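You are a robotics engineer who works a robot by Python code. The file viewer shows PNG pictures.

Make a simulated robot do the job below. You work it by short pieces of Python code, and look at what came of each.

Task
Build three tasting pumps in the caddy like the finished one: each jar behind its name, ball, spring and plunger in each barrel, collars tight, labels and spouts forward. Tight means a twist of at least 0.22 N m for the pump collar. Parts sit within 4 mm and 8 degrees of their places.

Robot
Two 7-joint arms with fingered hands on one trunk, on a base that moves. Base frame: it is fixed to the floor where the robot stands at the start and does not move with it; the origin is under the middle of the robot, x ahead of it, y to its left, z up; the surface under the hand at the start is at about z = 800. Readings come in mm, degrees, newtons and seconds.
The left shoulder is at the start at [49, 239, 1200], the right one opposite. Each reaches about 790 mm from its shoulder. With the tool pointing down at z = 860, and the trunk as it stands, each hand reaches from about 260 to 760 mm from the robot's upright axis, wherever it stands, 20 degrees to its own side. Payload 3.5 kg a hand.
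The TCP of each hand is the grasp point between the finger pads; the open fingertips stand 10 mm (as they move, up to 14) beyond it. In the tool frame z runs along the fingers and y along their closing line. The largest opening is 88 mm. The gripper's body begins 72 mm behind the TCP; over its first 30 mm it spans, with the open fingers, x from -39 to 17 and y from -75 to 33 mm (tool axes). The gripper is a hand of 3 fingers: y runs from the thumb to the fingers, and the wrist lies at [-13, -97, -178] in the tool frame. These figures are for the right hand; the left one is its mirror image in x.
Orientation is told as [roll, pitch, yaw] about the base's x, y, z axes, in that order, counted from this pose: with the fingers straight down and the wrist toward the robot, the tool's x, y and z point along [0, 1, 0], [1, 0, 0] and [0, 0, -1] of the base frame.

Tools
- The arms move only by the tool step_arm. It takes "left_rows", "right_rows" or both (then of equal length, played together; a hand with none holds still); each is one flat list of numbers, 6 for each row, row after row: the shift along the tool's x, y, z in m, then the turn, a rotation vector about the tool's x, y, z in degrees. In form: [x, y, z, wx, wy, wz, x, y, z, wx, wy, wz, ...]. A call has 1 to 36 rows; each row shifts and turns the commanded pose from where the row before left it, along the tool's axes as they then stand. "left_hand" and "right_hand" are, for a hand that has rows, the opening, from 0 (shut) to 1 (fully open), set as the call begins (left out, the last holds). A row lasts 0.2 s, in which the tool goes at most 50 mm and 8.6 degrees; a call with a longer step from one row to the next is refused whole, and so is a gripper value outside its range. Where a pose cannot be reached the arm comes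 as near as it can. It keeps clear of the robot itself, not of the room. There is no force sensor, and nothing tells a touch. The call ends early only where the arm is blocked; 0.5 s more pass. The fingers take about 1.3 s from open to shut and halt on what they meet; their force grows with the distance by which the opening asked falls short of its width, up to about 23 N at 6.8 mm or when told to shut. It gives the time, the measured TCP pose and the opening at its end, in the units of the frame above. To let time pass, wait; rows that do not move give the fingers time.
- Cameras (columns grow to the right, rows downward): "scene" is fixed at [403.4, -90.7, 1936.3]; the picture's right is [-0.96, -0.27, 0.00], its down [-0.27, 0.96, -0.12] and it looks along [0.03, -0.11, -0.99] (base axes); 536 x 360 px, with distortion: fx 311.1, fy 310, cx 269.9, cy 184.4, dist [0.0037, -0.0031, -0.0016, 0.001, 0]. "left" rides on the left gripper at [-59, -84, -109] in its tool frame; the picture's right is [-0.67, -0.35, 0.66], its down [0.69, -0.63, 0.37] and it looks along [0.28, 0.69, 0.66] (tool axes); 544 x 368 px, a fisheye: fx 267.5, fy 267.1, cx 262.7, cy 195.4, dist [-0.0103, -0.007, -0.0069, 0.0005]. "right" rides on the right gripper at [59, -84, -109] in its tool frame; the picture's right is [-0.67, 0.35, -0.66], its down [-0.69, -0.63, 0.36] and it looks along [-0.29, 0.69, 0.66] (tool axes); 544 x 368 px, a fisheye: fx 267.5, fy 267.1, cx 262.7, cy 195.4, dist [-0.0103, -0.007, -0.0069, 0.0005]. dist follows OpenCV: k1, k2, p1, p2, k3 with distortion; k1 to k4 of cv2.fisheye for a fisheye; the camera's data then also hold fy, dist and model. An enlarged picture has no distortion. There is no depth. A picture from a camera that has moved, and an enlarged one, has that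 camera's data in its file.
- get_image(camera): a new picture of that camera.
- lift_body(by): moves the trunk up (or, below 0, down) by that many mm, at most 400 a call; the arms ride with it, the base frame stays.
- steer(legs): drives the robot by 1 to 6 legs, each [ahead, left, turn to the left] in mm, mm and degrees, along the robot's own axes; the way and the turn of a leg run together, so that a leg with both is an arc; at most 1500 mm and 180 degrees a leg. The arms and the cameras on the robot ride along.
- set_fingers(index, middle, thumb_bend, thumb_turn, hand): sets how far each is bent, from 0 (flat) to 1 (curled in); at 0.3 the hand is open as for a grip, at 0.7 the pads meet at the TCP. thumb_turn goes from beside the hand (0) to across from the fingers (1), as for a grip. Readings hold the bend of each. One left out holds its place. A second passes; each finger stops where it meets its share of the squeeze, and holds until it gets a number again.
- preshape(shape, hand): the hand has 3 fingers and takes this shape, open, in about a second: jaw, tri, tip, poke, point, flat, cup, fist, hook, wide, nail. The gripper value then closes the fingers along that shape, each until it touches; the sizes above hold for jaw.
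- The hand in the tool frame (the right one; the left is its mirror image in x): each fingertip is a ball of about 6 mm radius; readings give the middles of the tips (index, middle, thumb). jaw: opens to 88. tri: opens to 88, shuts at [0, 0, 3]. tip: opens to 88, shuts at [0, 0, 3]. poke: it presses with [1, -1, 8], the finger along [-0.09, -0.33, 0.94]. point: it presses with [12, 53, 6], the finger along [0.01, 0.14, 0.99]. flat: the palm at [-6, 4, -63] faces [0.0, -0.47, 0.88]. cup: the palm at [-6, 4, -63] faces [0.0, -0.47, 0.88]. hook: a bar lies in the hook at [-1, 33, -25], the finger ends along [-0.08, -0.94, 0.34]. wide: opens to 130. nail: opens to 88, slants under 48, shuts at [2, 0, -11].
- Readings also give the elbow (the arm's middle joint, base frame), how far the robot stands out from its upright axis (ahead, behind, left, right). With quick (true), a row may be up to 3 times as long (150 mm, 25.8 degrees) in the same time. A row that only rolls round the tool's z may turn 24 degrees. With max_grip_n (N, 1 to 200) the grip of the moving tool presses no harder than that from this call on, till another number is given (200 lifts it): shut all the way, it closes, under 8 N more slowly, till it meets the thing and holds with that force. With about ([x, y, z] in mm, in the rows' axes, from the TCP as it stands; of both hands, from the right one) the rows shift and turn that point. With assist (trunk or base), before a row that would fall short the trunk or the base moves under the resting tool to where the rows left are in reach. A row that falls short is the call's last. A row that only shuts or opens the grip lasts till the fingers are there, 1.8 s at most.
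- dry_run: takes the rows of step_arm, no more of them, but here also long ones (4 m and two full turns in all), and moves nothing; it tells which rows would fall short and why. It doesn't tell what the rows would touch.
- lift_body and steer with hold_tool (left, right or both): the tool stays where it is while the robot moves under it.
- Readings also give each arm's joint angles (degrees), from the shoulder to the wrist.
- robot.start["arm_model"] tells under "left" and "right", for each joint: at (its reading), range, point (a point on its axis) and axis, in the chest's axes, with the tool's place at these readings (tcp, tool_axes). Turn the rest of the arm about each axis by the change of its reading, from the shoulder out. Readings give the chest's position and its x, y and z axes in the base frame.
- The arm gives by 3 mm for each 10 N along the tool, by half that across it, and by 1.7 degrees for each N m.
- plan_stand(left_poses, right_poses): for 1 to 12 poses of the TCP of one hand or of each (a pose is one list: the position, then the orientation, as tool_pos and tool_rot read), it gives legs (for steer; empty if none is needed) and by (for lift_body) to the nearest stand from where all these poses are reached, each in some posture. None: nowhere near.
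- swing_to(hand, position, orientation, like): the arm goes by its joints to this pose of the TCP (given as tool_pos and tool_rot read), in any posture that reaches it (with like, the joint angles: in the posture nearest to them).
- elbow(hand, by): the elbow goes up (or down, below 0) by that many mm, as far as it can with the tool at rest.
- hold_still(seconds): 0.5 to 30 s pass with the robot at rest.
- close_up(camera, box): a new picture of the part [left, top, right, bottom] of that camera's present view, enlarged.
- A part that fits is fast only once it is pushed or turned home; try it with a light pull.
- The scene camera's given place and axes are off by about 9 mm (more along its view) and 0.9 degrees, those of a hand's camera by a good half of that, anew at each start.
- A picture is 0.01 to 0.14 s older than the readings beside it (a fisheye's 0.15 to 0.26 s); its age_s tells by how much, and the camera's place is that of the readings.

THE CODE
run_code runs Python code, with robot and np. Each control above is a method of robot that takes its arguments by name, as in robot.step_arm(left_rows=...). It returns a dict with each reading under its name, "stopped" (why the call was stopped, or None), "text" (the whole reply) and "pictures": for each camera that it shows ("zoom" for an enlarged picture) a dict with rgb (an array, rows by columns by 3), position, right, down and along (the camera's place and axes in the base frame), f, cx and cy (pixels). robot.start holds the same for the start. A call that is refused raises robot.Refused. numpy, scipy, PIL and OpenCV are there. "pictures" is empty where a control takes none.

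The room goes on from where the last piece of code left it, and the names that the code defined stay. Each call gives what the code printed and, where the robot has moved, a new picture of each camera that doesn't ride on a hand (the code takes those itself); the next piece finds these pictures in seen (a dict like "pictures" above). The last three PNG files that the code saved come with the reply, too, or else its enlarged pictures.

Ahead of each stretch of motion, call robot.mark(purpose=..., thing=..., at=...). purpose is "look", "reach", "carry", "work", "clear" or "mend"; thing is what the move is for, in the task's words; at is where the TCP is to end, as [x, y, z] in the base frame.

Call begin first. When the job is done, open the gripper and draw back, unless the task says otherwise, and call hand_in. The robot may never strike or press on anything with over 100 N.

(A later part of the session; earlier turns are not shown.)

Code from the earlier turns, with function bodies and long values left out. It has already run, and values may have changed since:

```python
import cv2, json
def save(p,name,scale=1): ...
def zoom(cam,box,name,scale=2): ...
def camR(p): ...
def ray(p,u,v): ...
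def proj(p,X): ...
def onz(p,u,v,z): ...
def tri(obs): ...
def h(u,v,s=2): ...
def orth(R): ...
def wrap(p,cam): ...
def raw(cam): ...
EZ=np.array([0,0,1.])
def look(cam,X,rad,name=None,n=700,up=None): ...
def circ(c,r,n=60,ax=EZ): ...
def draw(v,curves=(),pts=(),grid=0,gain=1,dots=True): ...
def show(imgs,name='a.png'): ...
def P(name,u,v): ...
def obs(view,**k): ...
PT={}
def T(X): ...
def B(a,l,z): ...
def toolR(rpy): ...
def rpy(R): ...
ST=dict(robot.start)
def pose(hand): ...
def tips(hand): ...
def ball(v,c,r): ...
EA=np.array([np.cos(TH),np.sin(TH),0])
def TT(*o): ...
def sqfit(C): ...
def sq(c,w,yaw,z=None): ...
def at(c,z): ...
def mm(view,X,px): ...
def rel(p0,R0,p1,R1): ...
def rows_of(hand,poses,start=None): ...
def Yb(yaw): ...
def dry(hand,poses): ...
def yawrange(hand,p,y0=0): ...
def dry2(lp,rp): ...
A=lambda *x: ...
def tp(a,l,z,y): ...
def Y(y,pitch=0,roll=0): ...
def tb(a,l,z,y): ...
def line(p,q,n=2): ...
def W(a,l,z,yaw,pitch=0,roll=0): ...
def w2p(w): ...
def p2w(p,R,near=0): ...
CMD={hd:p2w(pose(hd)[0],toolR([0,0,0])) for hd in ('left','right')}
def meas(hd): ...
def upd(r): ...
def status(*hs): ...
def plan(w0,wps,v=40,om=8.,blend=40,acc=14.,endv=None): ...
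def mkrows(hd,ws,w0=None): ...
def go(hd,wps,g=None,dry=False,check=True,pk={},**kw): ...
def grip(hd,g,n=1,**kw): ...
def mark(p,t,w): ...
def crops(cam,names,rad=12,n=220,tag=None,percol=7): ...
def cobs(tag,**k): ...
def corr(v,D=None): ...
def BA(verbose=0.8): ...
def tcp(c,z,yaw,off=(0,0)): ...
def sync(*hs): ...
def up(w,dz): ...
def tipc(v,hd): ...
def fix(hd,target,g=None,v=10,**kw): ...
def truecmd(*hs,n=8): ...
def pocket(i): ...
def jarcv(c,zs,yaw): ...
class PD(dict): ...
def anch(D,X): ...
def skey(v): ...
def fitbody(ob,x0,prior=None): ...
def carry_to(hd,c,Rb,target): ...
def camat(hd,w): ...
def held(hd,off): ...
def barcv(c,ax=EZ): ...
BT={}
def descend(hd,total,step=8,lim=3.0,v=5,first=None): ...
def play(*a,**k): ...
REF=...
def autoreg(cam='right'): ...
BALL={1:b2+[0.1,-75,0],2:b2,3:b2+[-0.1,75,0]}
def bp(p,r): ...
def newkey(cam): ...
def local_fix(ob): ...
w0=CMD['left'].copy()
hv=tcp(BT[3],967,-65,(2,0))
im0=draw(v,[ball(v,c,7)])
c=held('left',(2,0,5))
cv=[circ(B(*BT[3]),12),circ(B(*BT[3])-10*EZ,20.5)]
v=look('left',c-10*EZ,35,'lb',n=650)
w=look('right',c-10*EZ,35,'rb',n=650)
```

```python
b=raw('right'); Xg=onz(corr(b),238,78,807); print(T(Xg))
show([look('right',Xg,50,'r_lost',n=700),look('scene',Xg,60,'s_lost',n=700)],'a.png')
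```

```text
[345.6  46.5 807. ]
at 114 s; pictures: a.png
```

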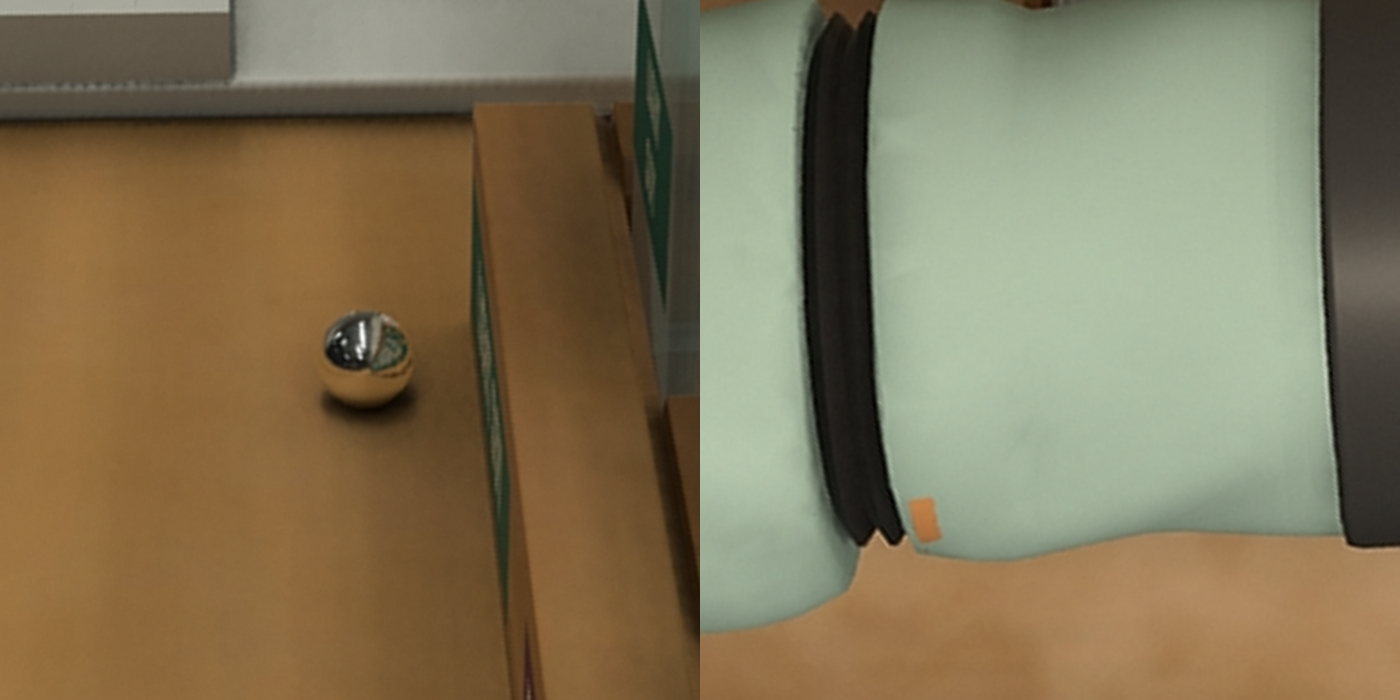

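```python
lost=T(onz(*P('r_lost',367,358),807)); print(lost)
def tcp3(c,yaw,pitch=0,roll=0,off=(0,0,0)):
    w=W(0,0,0,yaw,pitch,roll); R=w2p(w)[1]; w[:3]=T(B(*c)-R@np.array(off,float)); return w
g=tcp3(lost,-90,0,8,(2,0,4.3)); print(g,T(w2p(g)[1][:,2]))
if T(w2p(g)[1][:,2])[0]<0: g=tcp3(lost,-90,0,-8,(2,0,4.3))
print(g,T(w2p(g)[1][:,2]))
w0=CMD['left'].copy(); path=[(up(w0,25),25),W(345,-60,985,-82),g+[-8,0,110,0,0,0],(g+[-1,0,16,0,0,0],20)]
if play(left=plan(w0,path+[g]),dry=True):
    mark('mend','ball',g)
    go('left',path,g=0.3,pk=dict(blend=[15,50,30]),check=False); status('left')
    autoreg(); newkey('left'); c=B(*lost)
    v=look('left',c+8*EZ,35,'lb',n=700); w=look('right',c+18*EZ,45,'rb',n=700)
    show([draw(v,[ball(v,c,7)]+tipc(v,'left')),draw(w,[ball(w,c,7)]+tipc(w,'left'))],'a.png')
```

```text
[348.   44.1 807. ]
[345.4  44.1 811.  -90.    0.    8. ] [ 0.1  0.  -1. ]
[345.4  44.1 811.  -90.    0.    8. ] [ 0.1  0.  -1. ]
dry 15 rows (every 1): every row is in reach
left meas [344.9  41.5 826.5 -90.    0.    7.9] err [0.51, -2.53, -0.48, 0.0, 0.0, -0.1] w 24.0 elbow [ 238.2  411.5 1036.8] tips [[-4.8, 19.7, 4.7], [9.7, 18.8, 2.8], [-0.5, -20.4, 2.5]]
5 features right:t117.3 shift [-0.2, 0.5, 0.0, 0.0, 0.0, -0.1] maxres 0.2
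at 117 s; pictures: scene, a.png
```

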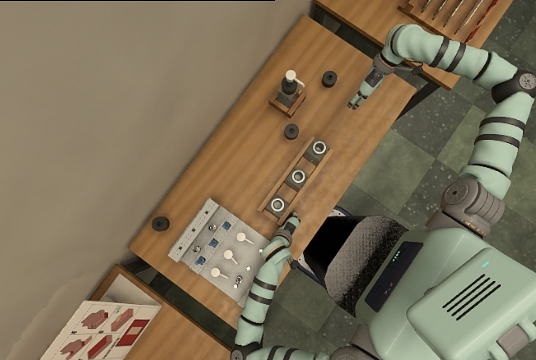

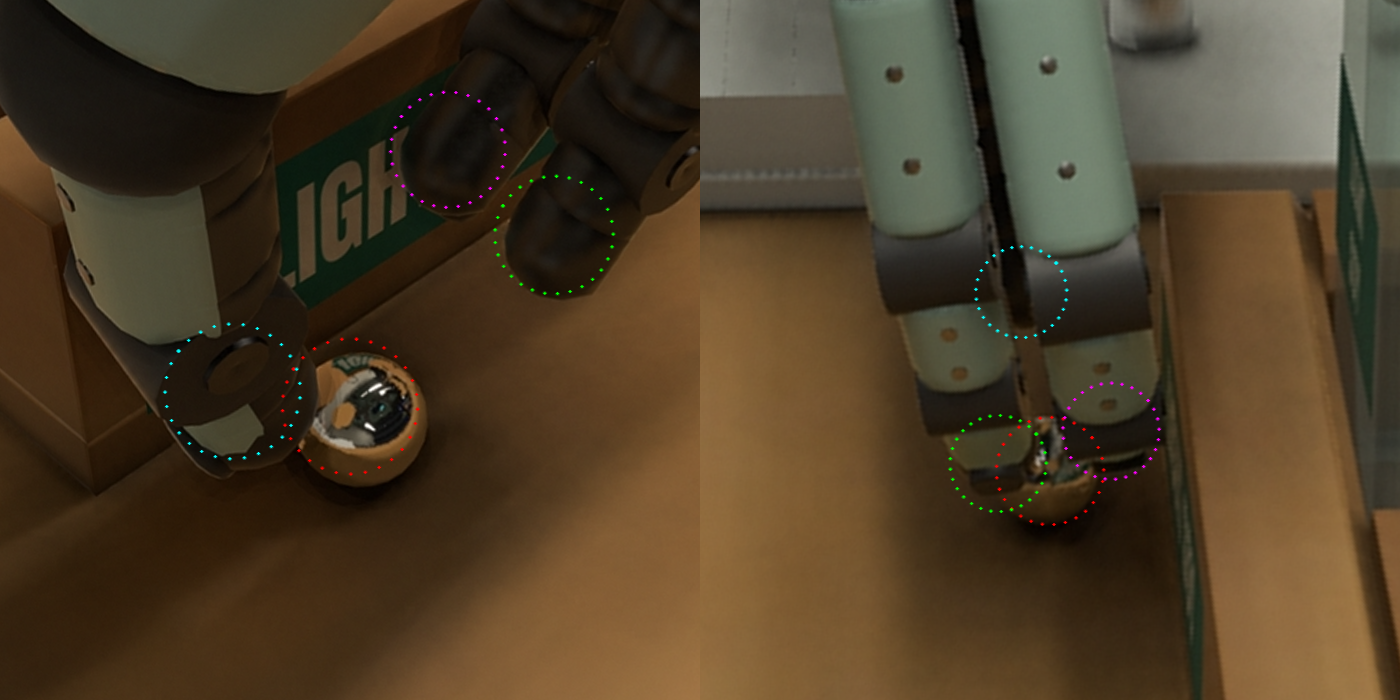

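```python
go('left',[(CMD['left']+[0,1.2,-15.6,0,0,0],5)],check=False); status('left')
autoreg(); newkey('left')
v=look('left',c,25,n=450); w=look('right',c,25,n=450); ims=[draw(v,gain=1.5),draw(w,gain=1.5)]
grip('left',0,max_grip_n=9); status('left')
v=look('left',c,25,n=450); w=look('right',c,25,n=450); show(ims+[draw(v,gain=1.5),draw(w,gain=1.5)],'a.png')
```

```text
left meas [344.3  44.2 811.5 -90.   -0.1   7.9] err [-0.14, -1.09, 0.12, 0.0, -0.1, -0.1] w 24.0 elbow [ 232.   406.1 1026.8] tips [[-4.8, 19.7, 4.7], [9.7, 18.8, 2.8], [-0.5, -20.4, 2.5]]
4 features right:t118.4 shift [-0.3, 0.6, 0.1, 0.1, 0.0, -0.0] maxres 0.2
left meas [344.5  44.4 811.1 -90.    0.    7.9] err [0.1, -0.9, -0.28, 0.0, 0.0, -0.1] w 7.9 elbow [ 232.   406.1 1026.8] tips [[-5.4, 6.3, 1.6], [10.1, 10.8, 2.8], [0.0, -8.8, 2.0]]
at 120 s; pictures: scene, a.png
```

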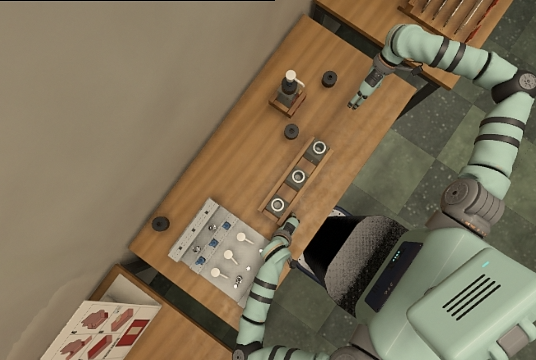

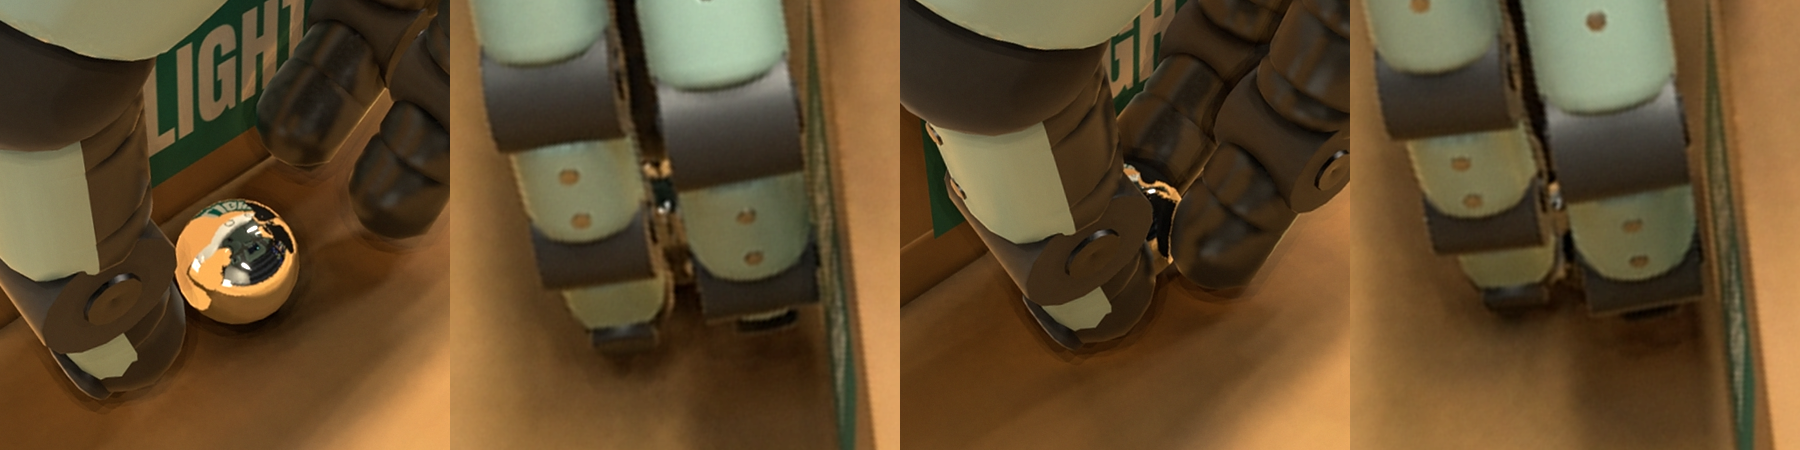

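```python
grip('left',0.085,max_grip_n=200); status('left')
def circum(hd):
    t=np.array(ST[hd+'_fingertips'])[:,:2]; A_=2*(t[1:]-t[0]); c_=np.linalg.solve(A_,(t[1:]**2).sum(1)-(t[0]**2).sum()); return c_,np.linalg.norm(t[0]-c_)
print(circum('left'))
v=look('left',c,25,n=450); w=look('right',c,25,n=450); ims=[draw(v,gain=1.5),draw(w,gain=1.5)]
go('left',[(CMD['left']+[-2,0,14,0,0,0],7)],check=False); status('left'); print(circum('left'))
c=held('left',(2,0,4))
v=look('left',c,25,n=450); w=look('right',c,25,n=450); show(ims+[draw(v,gain=1.5),draw(w,gain=1.5)],'a.png')
```

```text
left meas [344.5  44.3 811.4 -90.   -0.1   7.9] err [0.14, -0.99, 0.02, 0.0, -0.1, -0.1] w 7.4 elbow [ 232.   406.1 1026.8] tips [[-6.6, 5.5, 2.3], [9.5, 11.2, 5.1], [-1.0, -10.8, 1.9]]
(array([4.4, 0.2]), np.float64(12.189153670738317))
left meas [340.5  45.7 826.1 -90.   -0.1   8. ] err [-1.89, 0.4, 0.72, 0.0, -0.1, 0.0] w 8.2 elbow [ 234.9  411.8 1036.4] tips [[-4.8, 8.3, 2.6], [9.3, 9.5, 3.0], [-0.9, -8.4, 2.4]]
(array([2.9, 1.3]), np.float64(10.409609955522638))
at 122 s; pictures: scene, a.png
```

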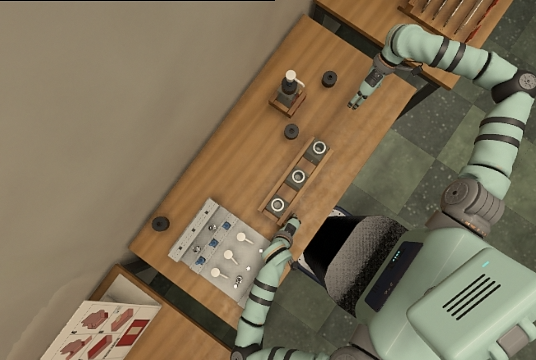

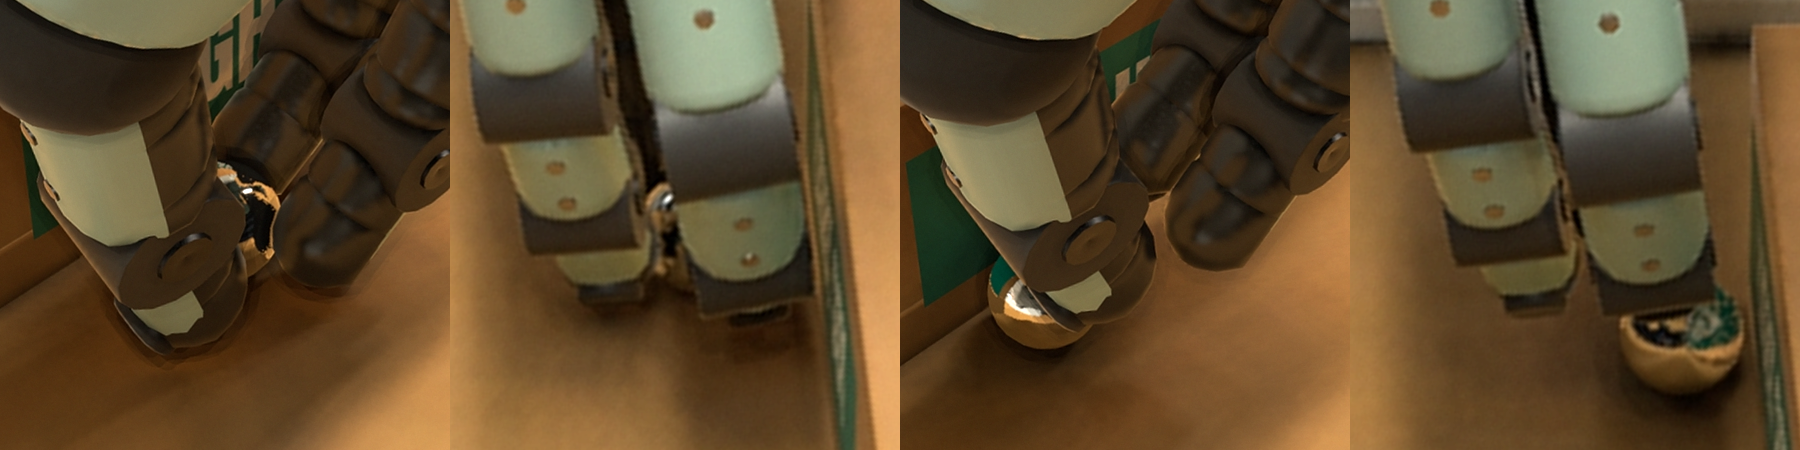

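```python
w=CMD['left']+[-14,0,14,0,0,10]
mark('mend','ball',w)
go('left',[(w,12)],check=False)
r=upd(robot.preshape(shape='tip',hand='left')); status('left'); print(ST['left_bend'])
autoreg(); newkey('left'); c=B(355,45,807)
v=look('left',c+20*EZ,60,'lb',n=800); w=look('right',c+35*EZ,70,'rb',n=800)
show([draw(v,[ball(v,c,7)]+tipc(v,'left'),gain=1.4),draw(w,[ball(w,c,7)]+tipc(w,'left'),gain=1.4)],'a.png')
```

```text
left meas [329.1  43.1 840.  -89.9  -0.2  17.9] err [0.67, -2.13, 0.62, 0.1, -0.2, -0.1] w 76.4 elbow [ 212.3  422.9 1020.6] tips [[-0.8, 48.5, 1.8], [7.3, -4.0, -37.5], [-0.4, -48.9, 2.8]]
[0.32, 0.91, 0.35, 0.98]
6 features right:t124.2 shift [-0.5, 0.5, 0.1, 0.0, 0.1, -0.1] maxres 0.3
at 124 s; pictures: scene, a.png
```

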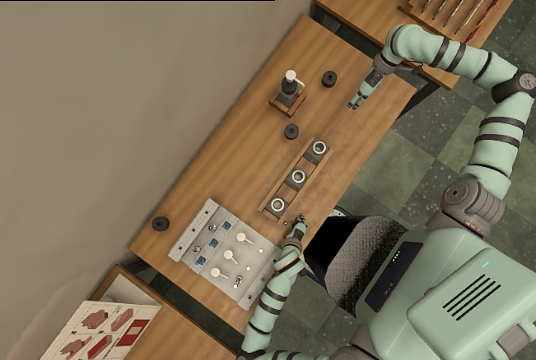

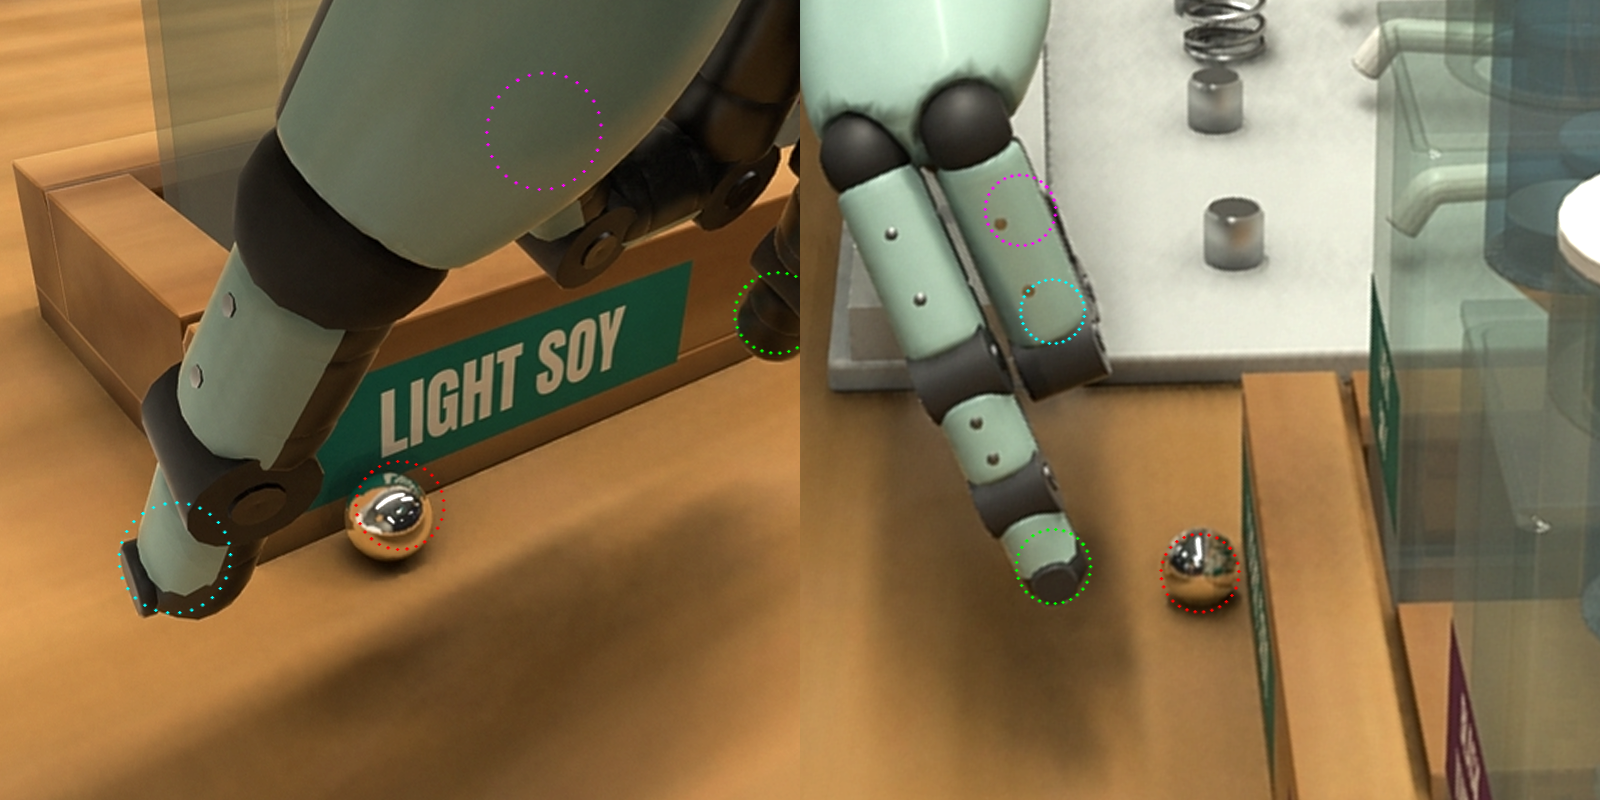

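```python
local_fix([('lb',PT['cBL'],14,160)])
lost=T(TT(('lb',388,518),('rb',401,567))); print(T(onz(*P('rb',401,567),807)),T(onz(*P('lb',388,518),807)))
r=upd(robot.preshape(shape='nail',hand='left')); status('left')
grip('left',0.28); status('left'); print(ST['left_bend'])
autoreg(); newkey('left'); c=B(*lost)
v=look('left',c+30*EZ-15*EA,50,'lb',n=800); w=look('right',c+45*EZ-10*EA,60,'rb',n=800)
show([draw(v,[ball(v,c,7)]+tipc(v,'left'),gain=1.4),draw(w,[ball(w,c,7)]+tipc(w,'left'),gain=1.4)],'a.png')
```

```text
left:t124.2 shift [-0.0, 0.6, -0.5, -0.0, -0.0, -0.0] maxres 0.1
[355.2  48.3 806. ] err [0.3 0.3]
[355.4  47.  807. ] [353.8  49.  807. ]
left meas [329.1  43.1 840.  -89.9  -0.2  17.9] err [0.67, -2.13, 0.62, 0.1, -0.2, -0.1] w 82.6 elbow [ 212.3  422.9 1020.6] tips [[0.1, 48.5, 1.6], [8.2, -2.8, -40.1], [0.3, -50.5, 1.1]]
left meas [329.1  43.1 840.  -89.9  -0.2  17.9] err [0.67, -2.13, 0.62, 0.1, -0.2, -0.1] w 23.1 elbow [ 212.3  422.9 1020.6] tips [[-1.2, 15.8, -10.8], [8.2, -2.8, -40.1], [-0.2, -18.1, -12.7]]
[0.71, 0.94, 0.5, 1.0]
6 features right:t127.1 shift [-0.6, 0.7, 0.2, 0.0, 0.1, -0.1] maxres 0.2
at 127 s; pictures: scene, a.png
```

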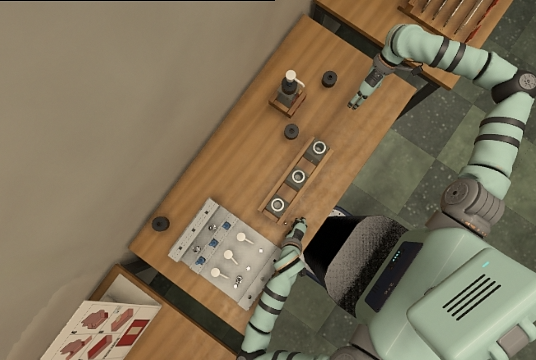

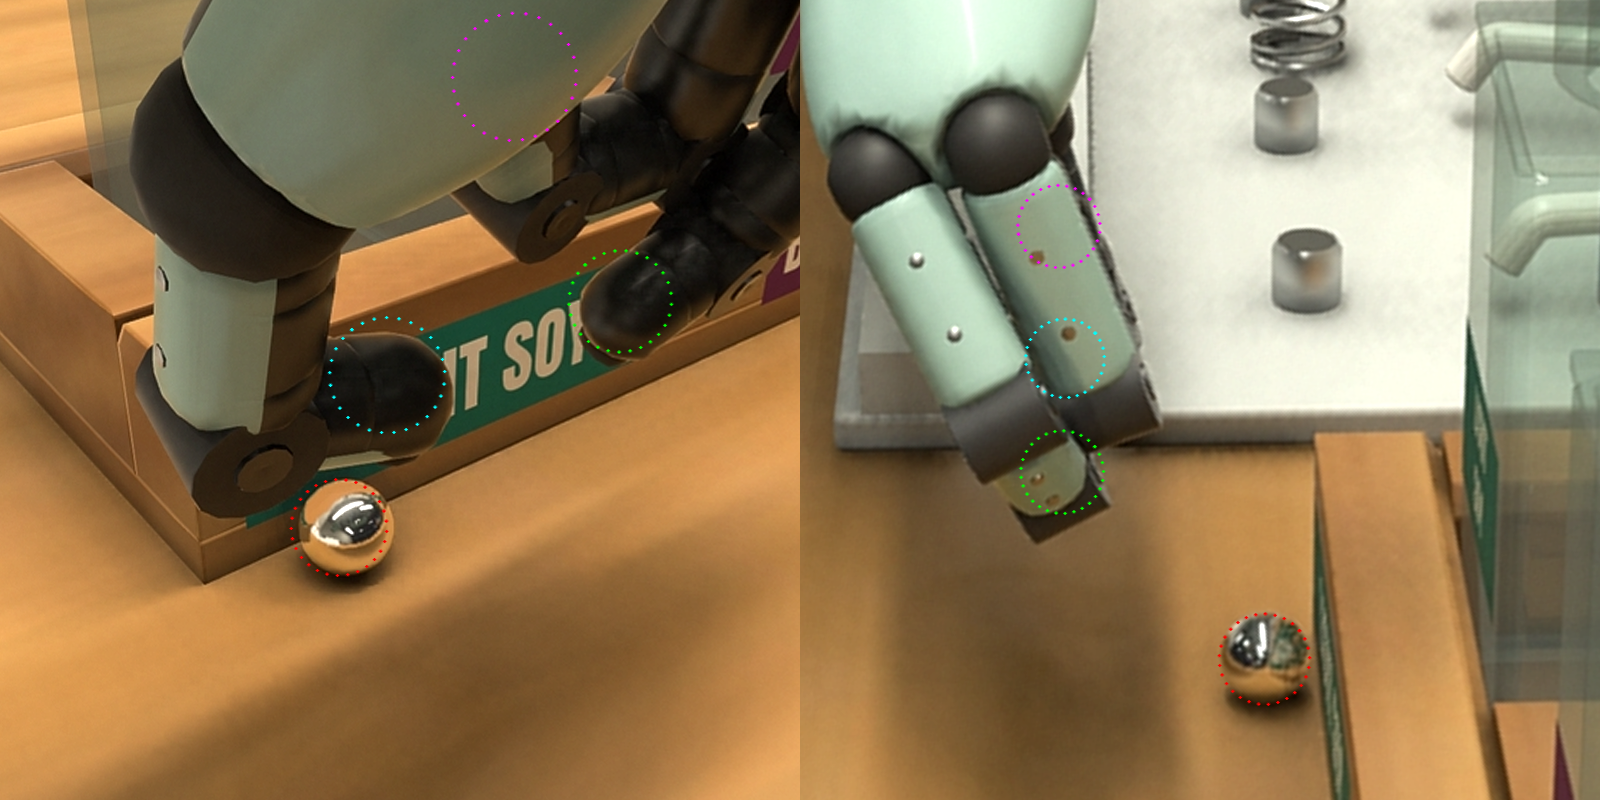

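```python
r=upd(robot.preshape(shape='tip',hand='left'))
lost=np.array([355.2,48.2,806.4]); g=tcp3(lost+[0,0,3.5],-90,0,18,(-0.5,0,3)); print(g)
mark('mend','ball',g)
go('left',[g+[-7,0,20,0,0,0],(g,5)],g=0.27,pk=dict(blend=6,v=12)); status('left')
def pair(c,rl=22,rr=22,n=700,extra=lambda v:[],gain=1.4,name='a.png'):
    autoreg(); newkey('left')
    v=look('left',c,rl,'lb',n=n); w=look('right',c,rr,'rb',n=n)
    show([draw(v,extra(v),gain=gain,grid=100),draw(w,extra(w),gain=gain,grid=100)],name)
c=B(*lost); pair(c+3*EZ,25,25,extra=lambda v:[ball(v,c,7)]+tipc(v,'left')[::2])
```

```text
[354.7  48.2 812.9 -90.    0.   18. ]
dry 6 rows (every 1): every row is in reach
left meas [354.3  47.1 813.9 -89.9  -0.2  17.9] err [-0.5, -1.07, 0.99, 0.1, -0.2, -0.1] w 24.1 elbow [ 216.5  414.8 1019.5] tips [[-1.2, 13.9, 3.1], [7.6, -3.1, -40.8], [0.1, -15.9, 2.1]]
6 features right:t129.9 shift [0.4, -0.2, -3.8, -0.0, -0.1, -0.3] maxres 5.9
at 130 s; pictures: scene, a.png
```

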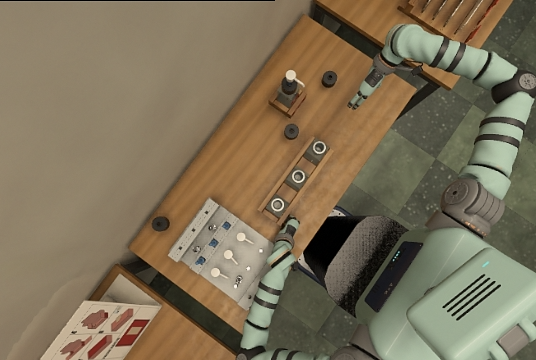

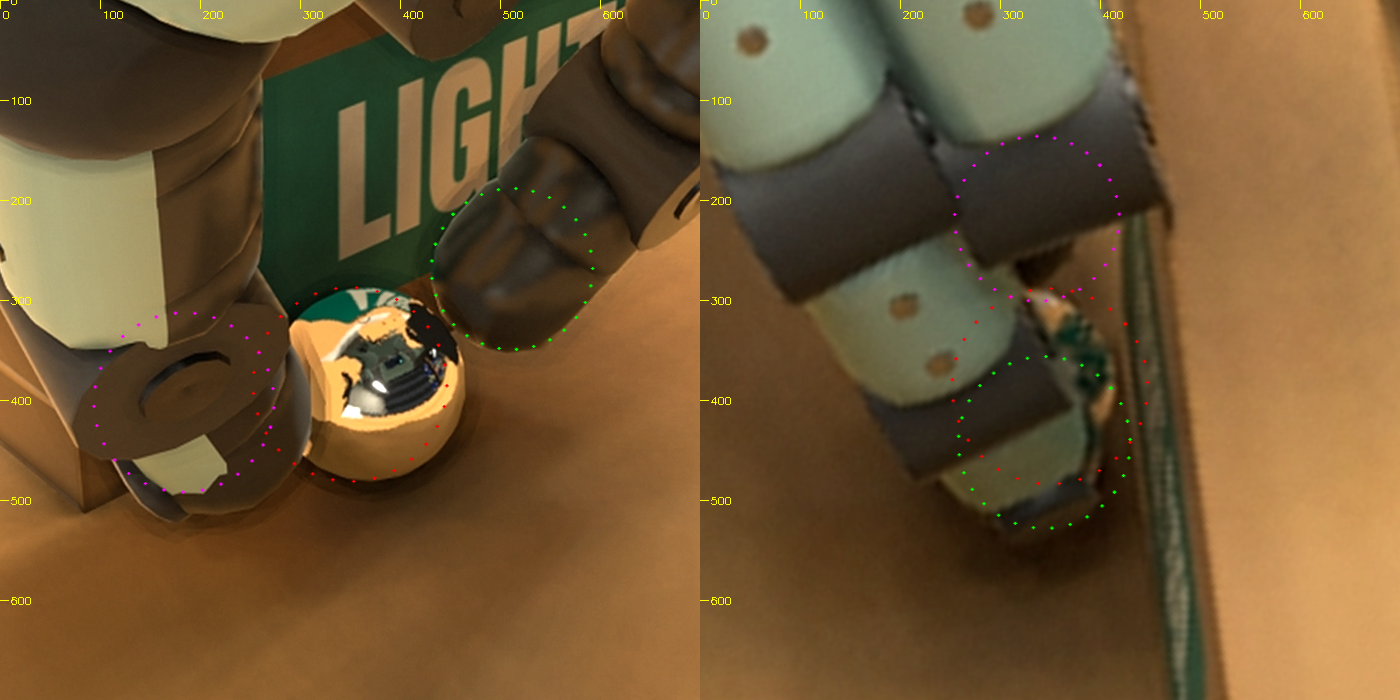

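```python
def autoreg(cam='right'):
    newkey(cam); ob=[]
    for n,ref,u,v in REF[cam]:
        cur=look(cam,PT[n],18,'tmp_'+n,n=200); g=lambda im: cv2.cvtColor(im,cv2.COLOR_RGB2GRAY)
        m=cv2.matchTemplate(g(cur['rgb']),g(ref['rgb'])[v-40:v+41,u-40:u+41],cv2.TM_CCOEFF_NORMED); _,s,_,loc=cv2.minMaxLoc(m)
        if s>0.9: ob.append(('tmp_'+n,PT[n],loc[0]+40,loc[1]+40))
    if not ob: print('no features'); return
    med=np.median([o[2:] for o in ob],0); ob=[o for o in ob if np.abs(np.array(o[2:])-med).max()<=6]
    if ob: local_fix(ob)
go('left',[(CMD['left']+[0,0,-2.5,0,0,0],3)],check=False); status('left')
v=look('left',c,22,n=450); ims=[draw(v,gain=1.4)]
grip('left',0,max_grip_n=3); status('left')
v=look('left',c,22,n=450); ims+=[draw(v,gain=1.4)]
go('left',[(CMD['left']+[-2,0,10,0,0,0],8)],check=False); status('left'); c2=c+10*EZ-2*EA
newkey('left'); v=look('left',c2,22,n=450); w=look('right',c2,22,n=450); show(ims+[draw(v,gain=1.4),draw(w,gain=1.4)],'a.png')
```

```text
left meas [353.3  45.8 811.  -90.   -0.2  18. ] err [-1.4, -2.37, 0.59, 0.0, -0.2, 0.0] w 24.6 elbow [ 214.8  413.1 1019.3] tips [[0.1, 18.3, 2.3], [7.6, -3.1, -40.8], [-0.2, -18.1, 2.3]]
left meas [353.3  45.8 811.2 -90.   -0.3  17.9] err [-1.4, -2.37, 0.79, 0.0, -0.3, -0.1] w 10.1 elbow [ 214.8  413.1 1019.3] tips [[-0.9, 13.1, 3.4], [6.7, -3.3, -43.5], [-0.4, -9.3, 1.9]]
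left meas [352.7  45.  820.7 -90.   -0.3  17.9] err [-0.04, -3.24, 0.29, 0.0, -0.3, -0.1] w 9.6 elbow [ 217.4  416.6 1021.3] tips [[0.2, 12.9, 3.7], [6.7, -3.5, -44.1], [-0.4, -9.3, 1.9]]
at 133 s; pictures: scene, a.png
```

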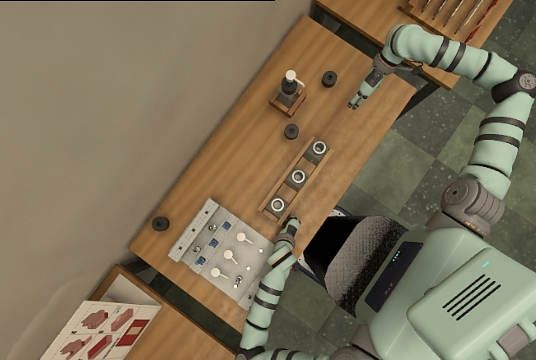

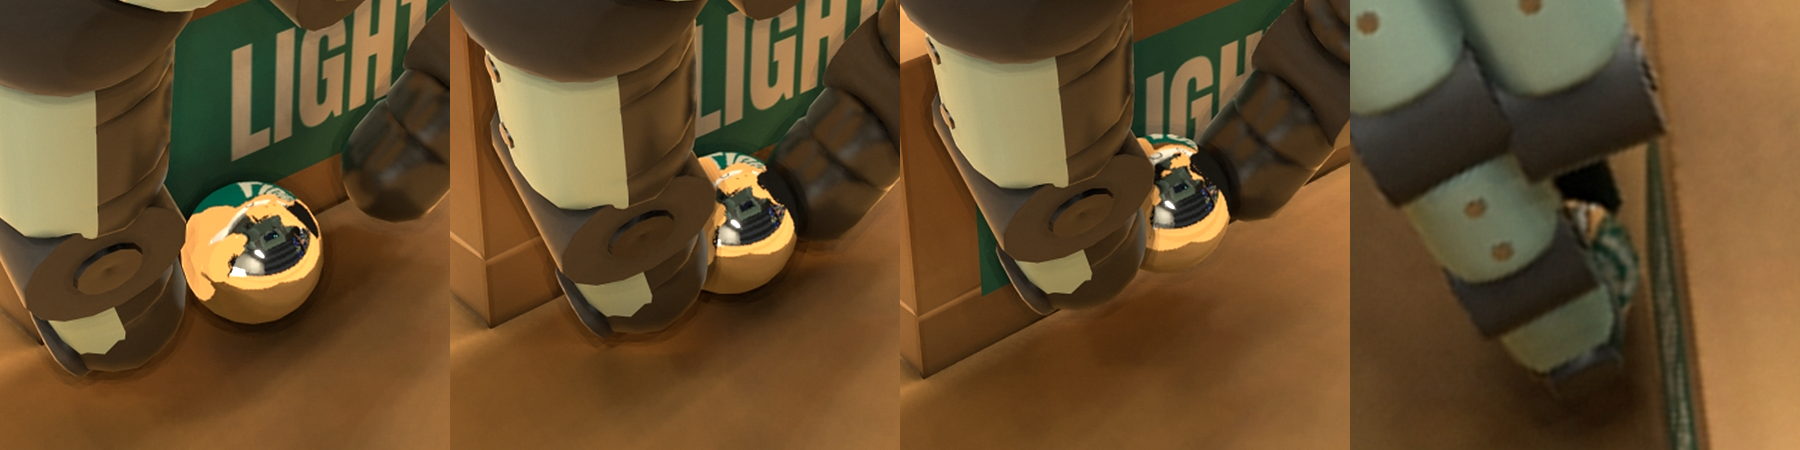

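```python
w0=CMD['left'].copy(); hv=tcp3(BT[1]+[0,0,11],-75,0,0,(-0.3,1.8,3.5)); print(hv)
mark('carry','ball',hv)
r=go('left',[w0+[-14,0,45,0,0,0],W(338,30,985,-82,0,6),up(hv,22),(hv,10)],pk=dict(blend=[20,35,15])); status('left')
c=held('left',(-0.3,1.8,3.5)); cv=[circ(B(*BT[1]),12),circ(B(*BT[1])-10*EZ,20.5)]
pair(c-8*EZ,30,30,n=650,extra=lambda v:[ball(v,c,7)]+cv,gain=1.2)
```

```text
[414.2  19.2 962.  -75.    0.    0. ]
dry 10 rows (every 1): every row is in reach
left meas [414.5  17.3 961.6 -75.2   0.1   0.2] err [0.27, -1.89, -0.4, -0.2, 0.1, 0.2] w 9.6 elbow [ 300.9  384.1 1109.6] tips [[-0.6, 12.6, 4.8], [7.1, -3.0, -44.9], [0.5, -9.4, 3.1]]
right:t134.9 shift [-0.4, 0.4, 0.1, 0.0, 0.1, -0.1] maxres 0.2
at 135 s; pictures: scene, a.png
```

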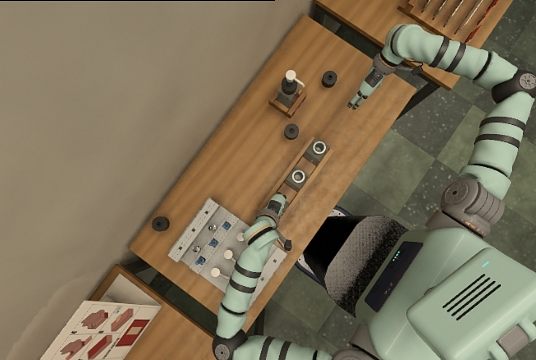

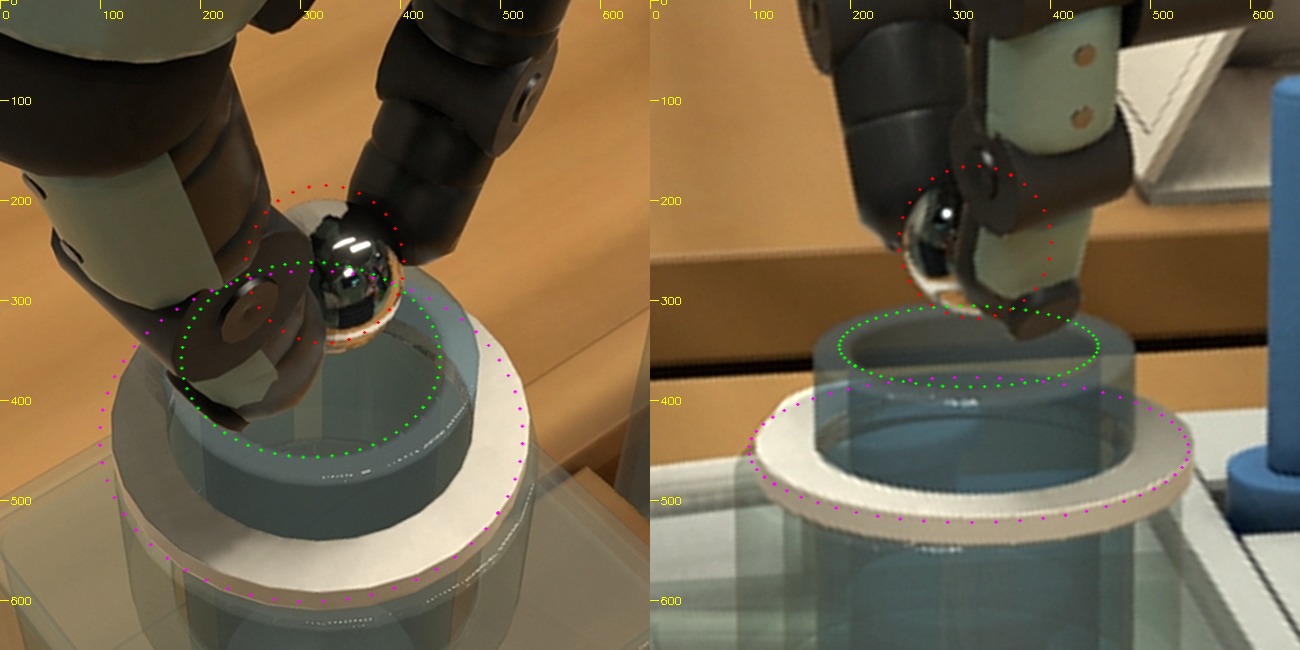

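```python
mark('carry','ball',up(CMD['left'],-2))
go('left',[(up(CMD['left'],-2),4)],check=False); grip('left',0.27); status('left')
im1=draw(look('right',B(*BT[1])-45*EZ,45,n=600),gain=1.4); im2=draw(look('left',B(*BT[1])-45*EZ,45,n=600),gain=1.4); show([im2,im1],'b.png')
w0=CMD['left'].copy(); g=tcp3(BALL[2]+[0,0,6],-65,0,0,(-0.5,0,3)); print(g)
mark('reach','ball',g)
go('left',[(up(w0,22),25),W(345,190,975,-68),up(g,40),(g,10)],pk=dict(blend=[12,50,20])); status('left')
c=B(*BALL[2]); pair(c+3*EZ,25,25,extra=lambda v:[ball(v,c,7)]+tipc(v,'left')[::2])
```

```text
left meas [414.6  18.3 960.3 -75.2   0.1   0.3] err [0.43, -0.88, 0.3, -0.2, 0.1, 0.3] w 22.9 elbow [ 301.4  380.9 1108.2] tips [[-0.1, 17.6, 3.5], [7.5, -4.4, -40.4], [0.5, -19.1, 3.6]]
[308.4 252.6 833.4 -65.    0.    0. ]
dry 13 rows (every 1): every row is in reach
left meas [308.7 252.3 833.7 -64.9  -0.1  -0.2] err [0.37, -0.31, 0.26, 0.1, -0.1, -0.2] w 23.0 elbow [  91.3  531.4 1132.4] tips [[-0.1, 17.6, 3.5], [7.1, -2.5, -40.7], [0.5, -19.1, 3.6]]
right:t139.9 shift [-0.2, 0.5, 0.2, 0.1, -0.0, -0.2] maxres 0.2
at 140 s; pictures: scene, b.png, a.png
```

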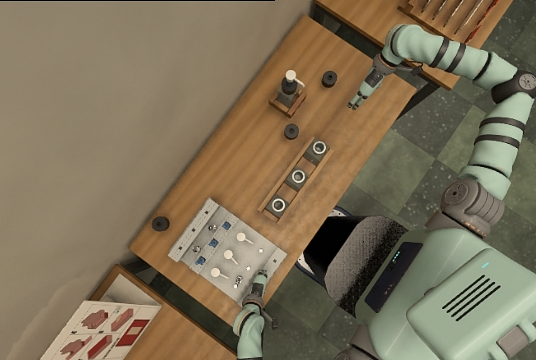

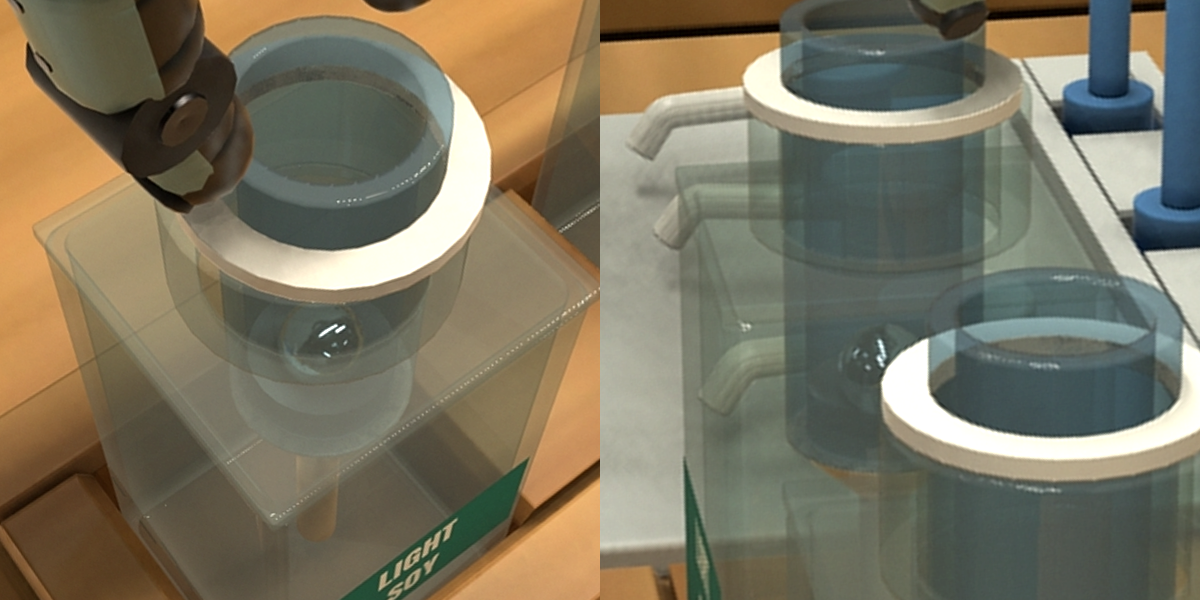

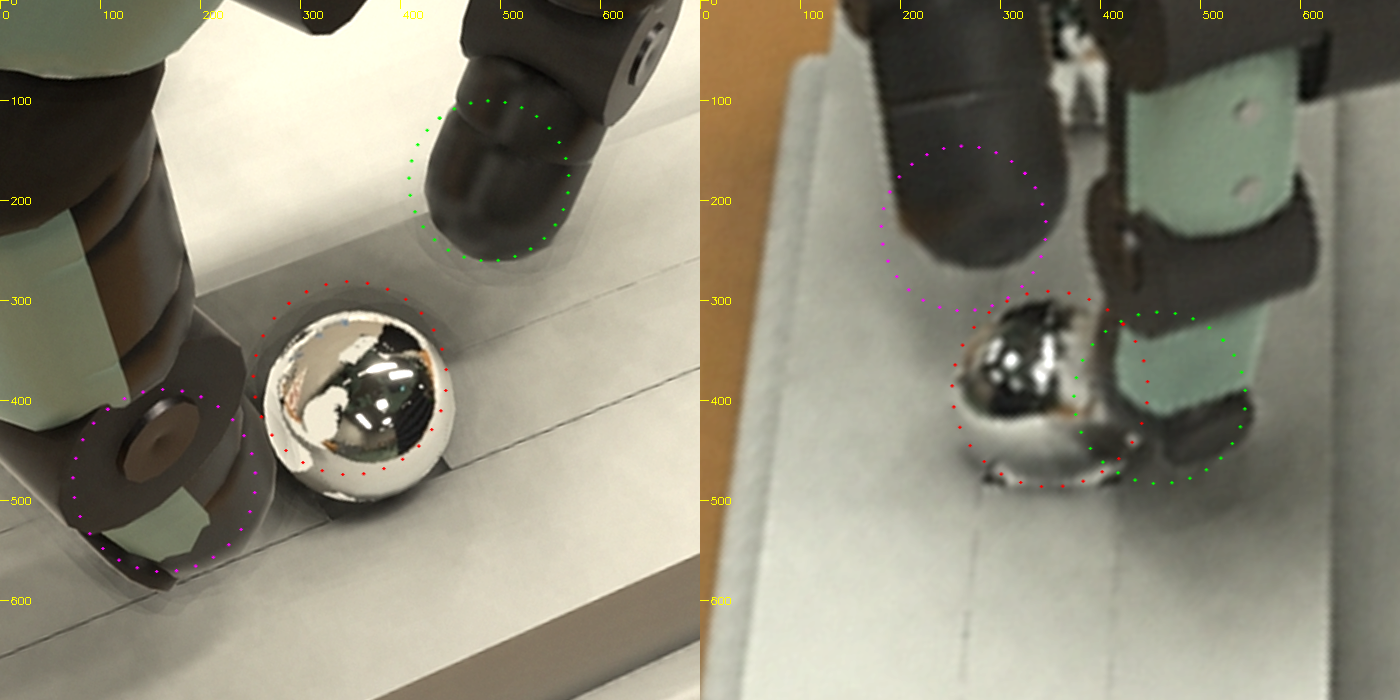

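```python
go('left',[(CMD['left']+[-1.5,-0.2,-4.0,0,0,0],3)],check=False); status('left')
newkey('left'); ims=[draw(look('left',c,22,n=360),gain=1.3),draw(look('right',c,22,n=360),gain=1.3)]
grip('left',0,max_grip_n=3); status('left')
ims+=[draw(look('left',c,22,n=360),gain=1.3)]
go('left',[(CMD['left']+[0,0,8,0,0,0],8)],check=False); status('left'); c2=c+8*EZ
newkey('left'); show(ims+[draw(look('left',c2,22,n=360),gain=1.3),draw(look('right',c2,22,n=360),gain=1.3)],'a.png')
```

```text
left meas [307.8 252.5 830.  -64.9  -0.1  -0.1] err [0.94, 0.08, 0.56, 0.1, -0.1, -0.1] w 23.3 elbow [  94.2  527.2 1131.8] tips [[-0.1, 17.6, 3.5], [7.1, -2.5, -40.7], [0.5, -19.1, 3.6]]
left meas [308.9 250.8 830.8 -64.9  -0.2  -0.1] err [1.98, -1.56, 1.36, 0.1, -0.2, -0.1] w 7.3 elbow [  94.2  527.2 1131.8] tips [[0.0, 11.0, 4.1], [7.1, -2.5, -40.7], [0.2, -13.4, 2.7]]
left meas [307.3 252.1 837.6 -64.9   0.   -0.1] err [0.45, -0.31, 0.16, 0.1, 0.0, -0.1] w 7.1 elbow [  95.1  532.7 1133.7] tips [[-1.4, 9.0, 3.8], [6.2, -3.1, -44.2], [0.2, -13.4, 2.7]]
at 142 s; pictures: scene, a.png
```

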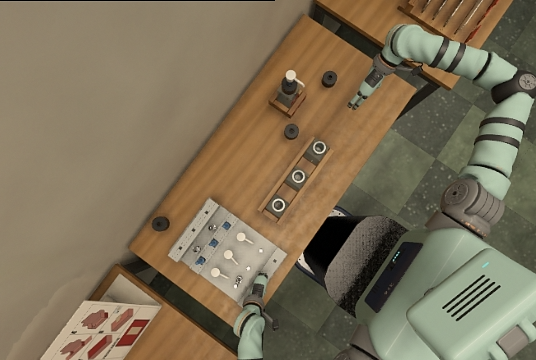

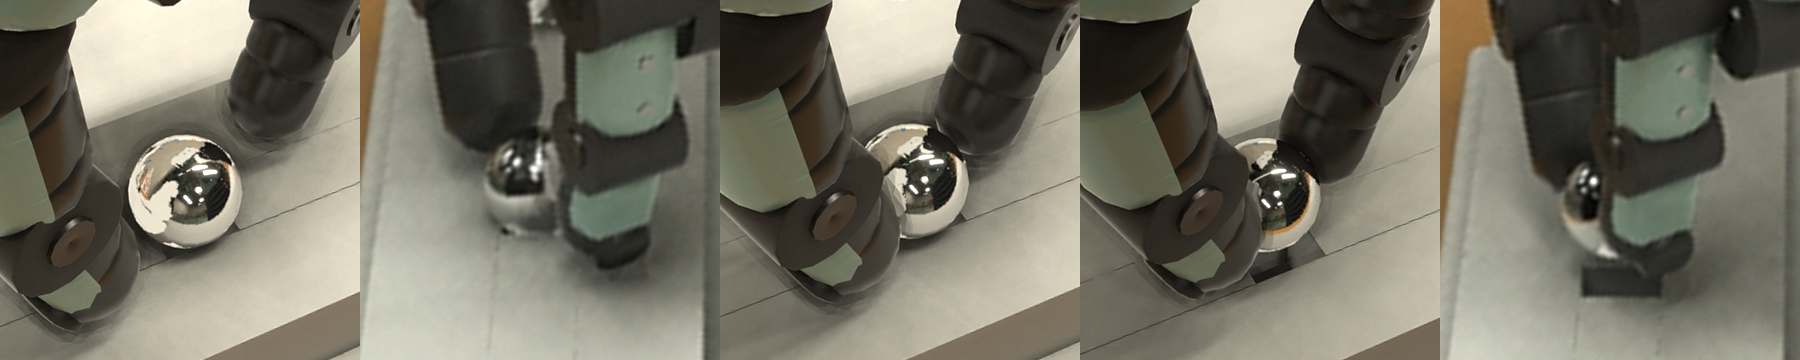

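```python
w0=CMD['left'].copy(); off=(-0.5,-1.2,5); hv=tcp3(BT[2]+[0,0,8.5],-65,0,0,off); print(hv)
mark('carry','ball',hv)
r=go('left',[up(w0,25),W(350,100,985,-65),up(hv,24),(hv,10)],pk=dict(blend=[15,60,18],v=45)); status('left')
c=held('left',off); cv=[circ(B(*BT[2]),12),circ(B(*BT[2])-10*EZ,20.5)]
pair(c-8*EZ,30,30,n=550,extra=lambda v:[ball(v,c,7)]+cv,gain=1.2)
```

```text
[414.7 -96.6 961.  -65.    0.    0. ]
dry 14 rows (every 1): every row is in reach
left meas [414.4 -96.4 958.9 -64.9   0.   -0.1] err [-0.31, 0.2, -2.1, 0.1, 0.0, -0.1] w 5.4 elbow [ 334.2  280.3 1096.7] tips [[-1.4, 9.0, 3.8], [6.6, -2.6, -45.1], [-1.1, -12.4, 3.2]]
right:t146.1 shift [-0.4, 0.2, 0.2, 0.0, -0.0, -0.2] maxres 0.2
at 146 s; pictures: scene, a.png
```

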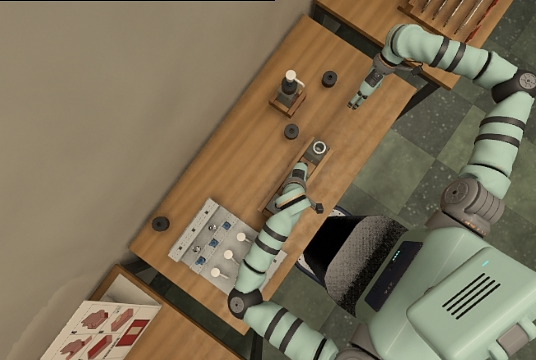

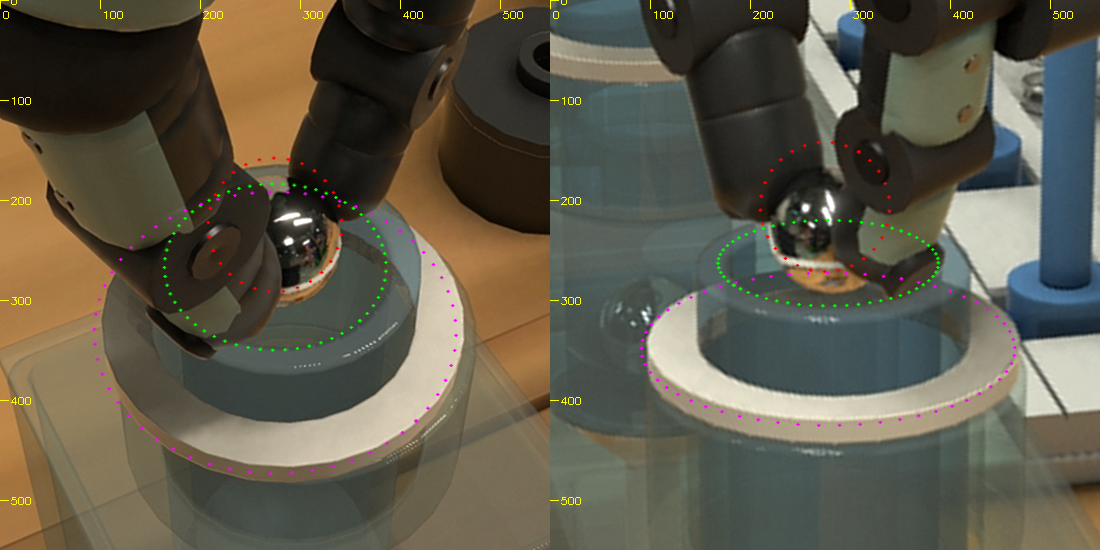

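```python
grip('left',0.27); status('left')
im1=draw(look('right',B(*BT[2])-45*EZ,45,n=450),gain=1.4); im2=draw(look('left',B(*BT[2])-45*EZ,45,n=450),gain=1.4); show([im2,im1],'b.png')
w0=CMD['left'].copy(); g=tcp3(BALL[3]+[-1,0,5],-65,0,0,(-0.5,0,3)); print(g)
mark('reach','ball',g)
go('left',[(up(w0,24),25),W(350,130,985,-65),W(312,300,920,-65),up(g,35),(g,10)],pk=dict(blend=[12,50,40,18])); status('left')
c=B(*BALL[3]); pair(c+3*EZ,25,25,extra=lambda v:[ball(v,c,7)]+tipc(v,'left')[::2])
```

```text
left meas [414.4 -96.3 959.2 -64.9   0.   -0.1] err [-0.25, 0.33, -1.8, 0.1, 0.0, -0.1] w 23.6 elbow [ 334.2  280.3 1096.7] tips [[-0.2, 18.5, 3.4], [7.2, -3.0, -40.4], [0.1, -19.2, 2.6]]
[307.3 327.6 832.4 -65.    0.    0. ]
dry 17 rows (every 1): every row is in reach
left meas [309.  326.8 831.5 -64.9  -0.1  -0.1] err [1.73, -0.79, -0.94, 0.1, -0.1, -0.1] w 23.8 elbow [  60.5  540.6 1161.3] tips [[-0.2, 18.5, 3.4], [7.2, -3.0, -40.4], [0.1, -19.2, 2.6]]
right:t151.7 shift [-0.5, 0.9, 0.1, 0.0, -0.0, -0.1] maxres 0.2
at 152 s; pictures: scene, b.png, a.png
```

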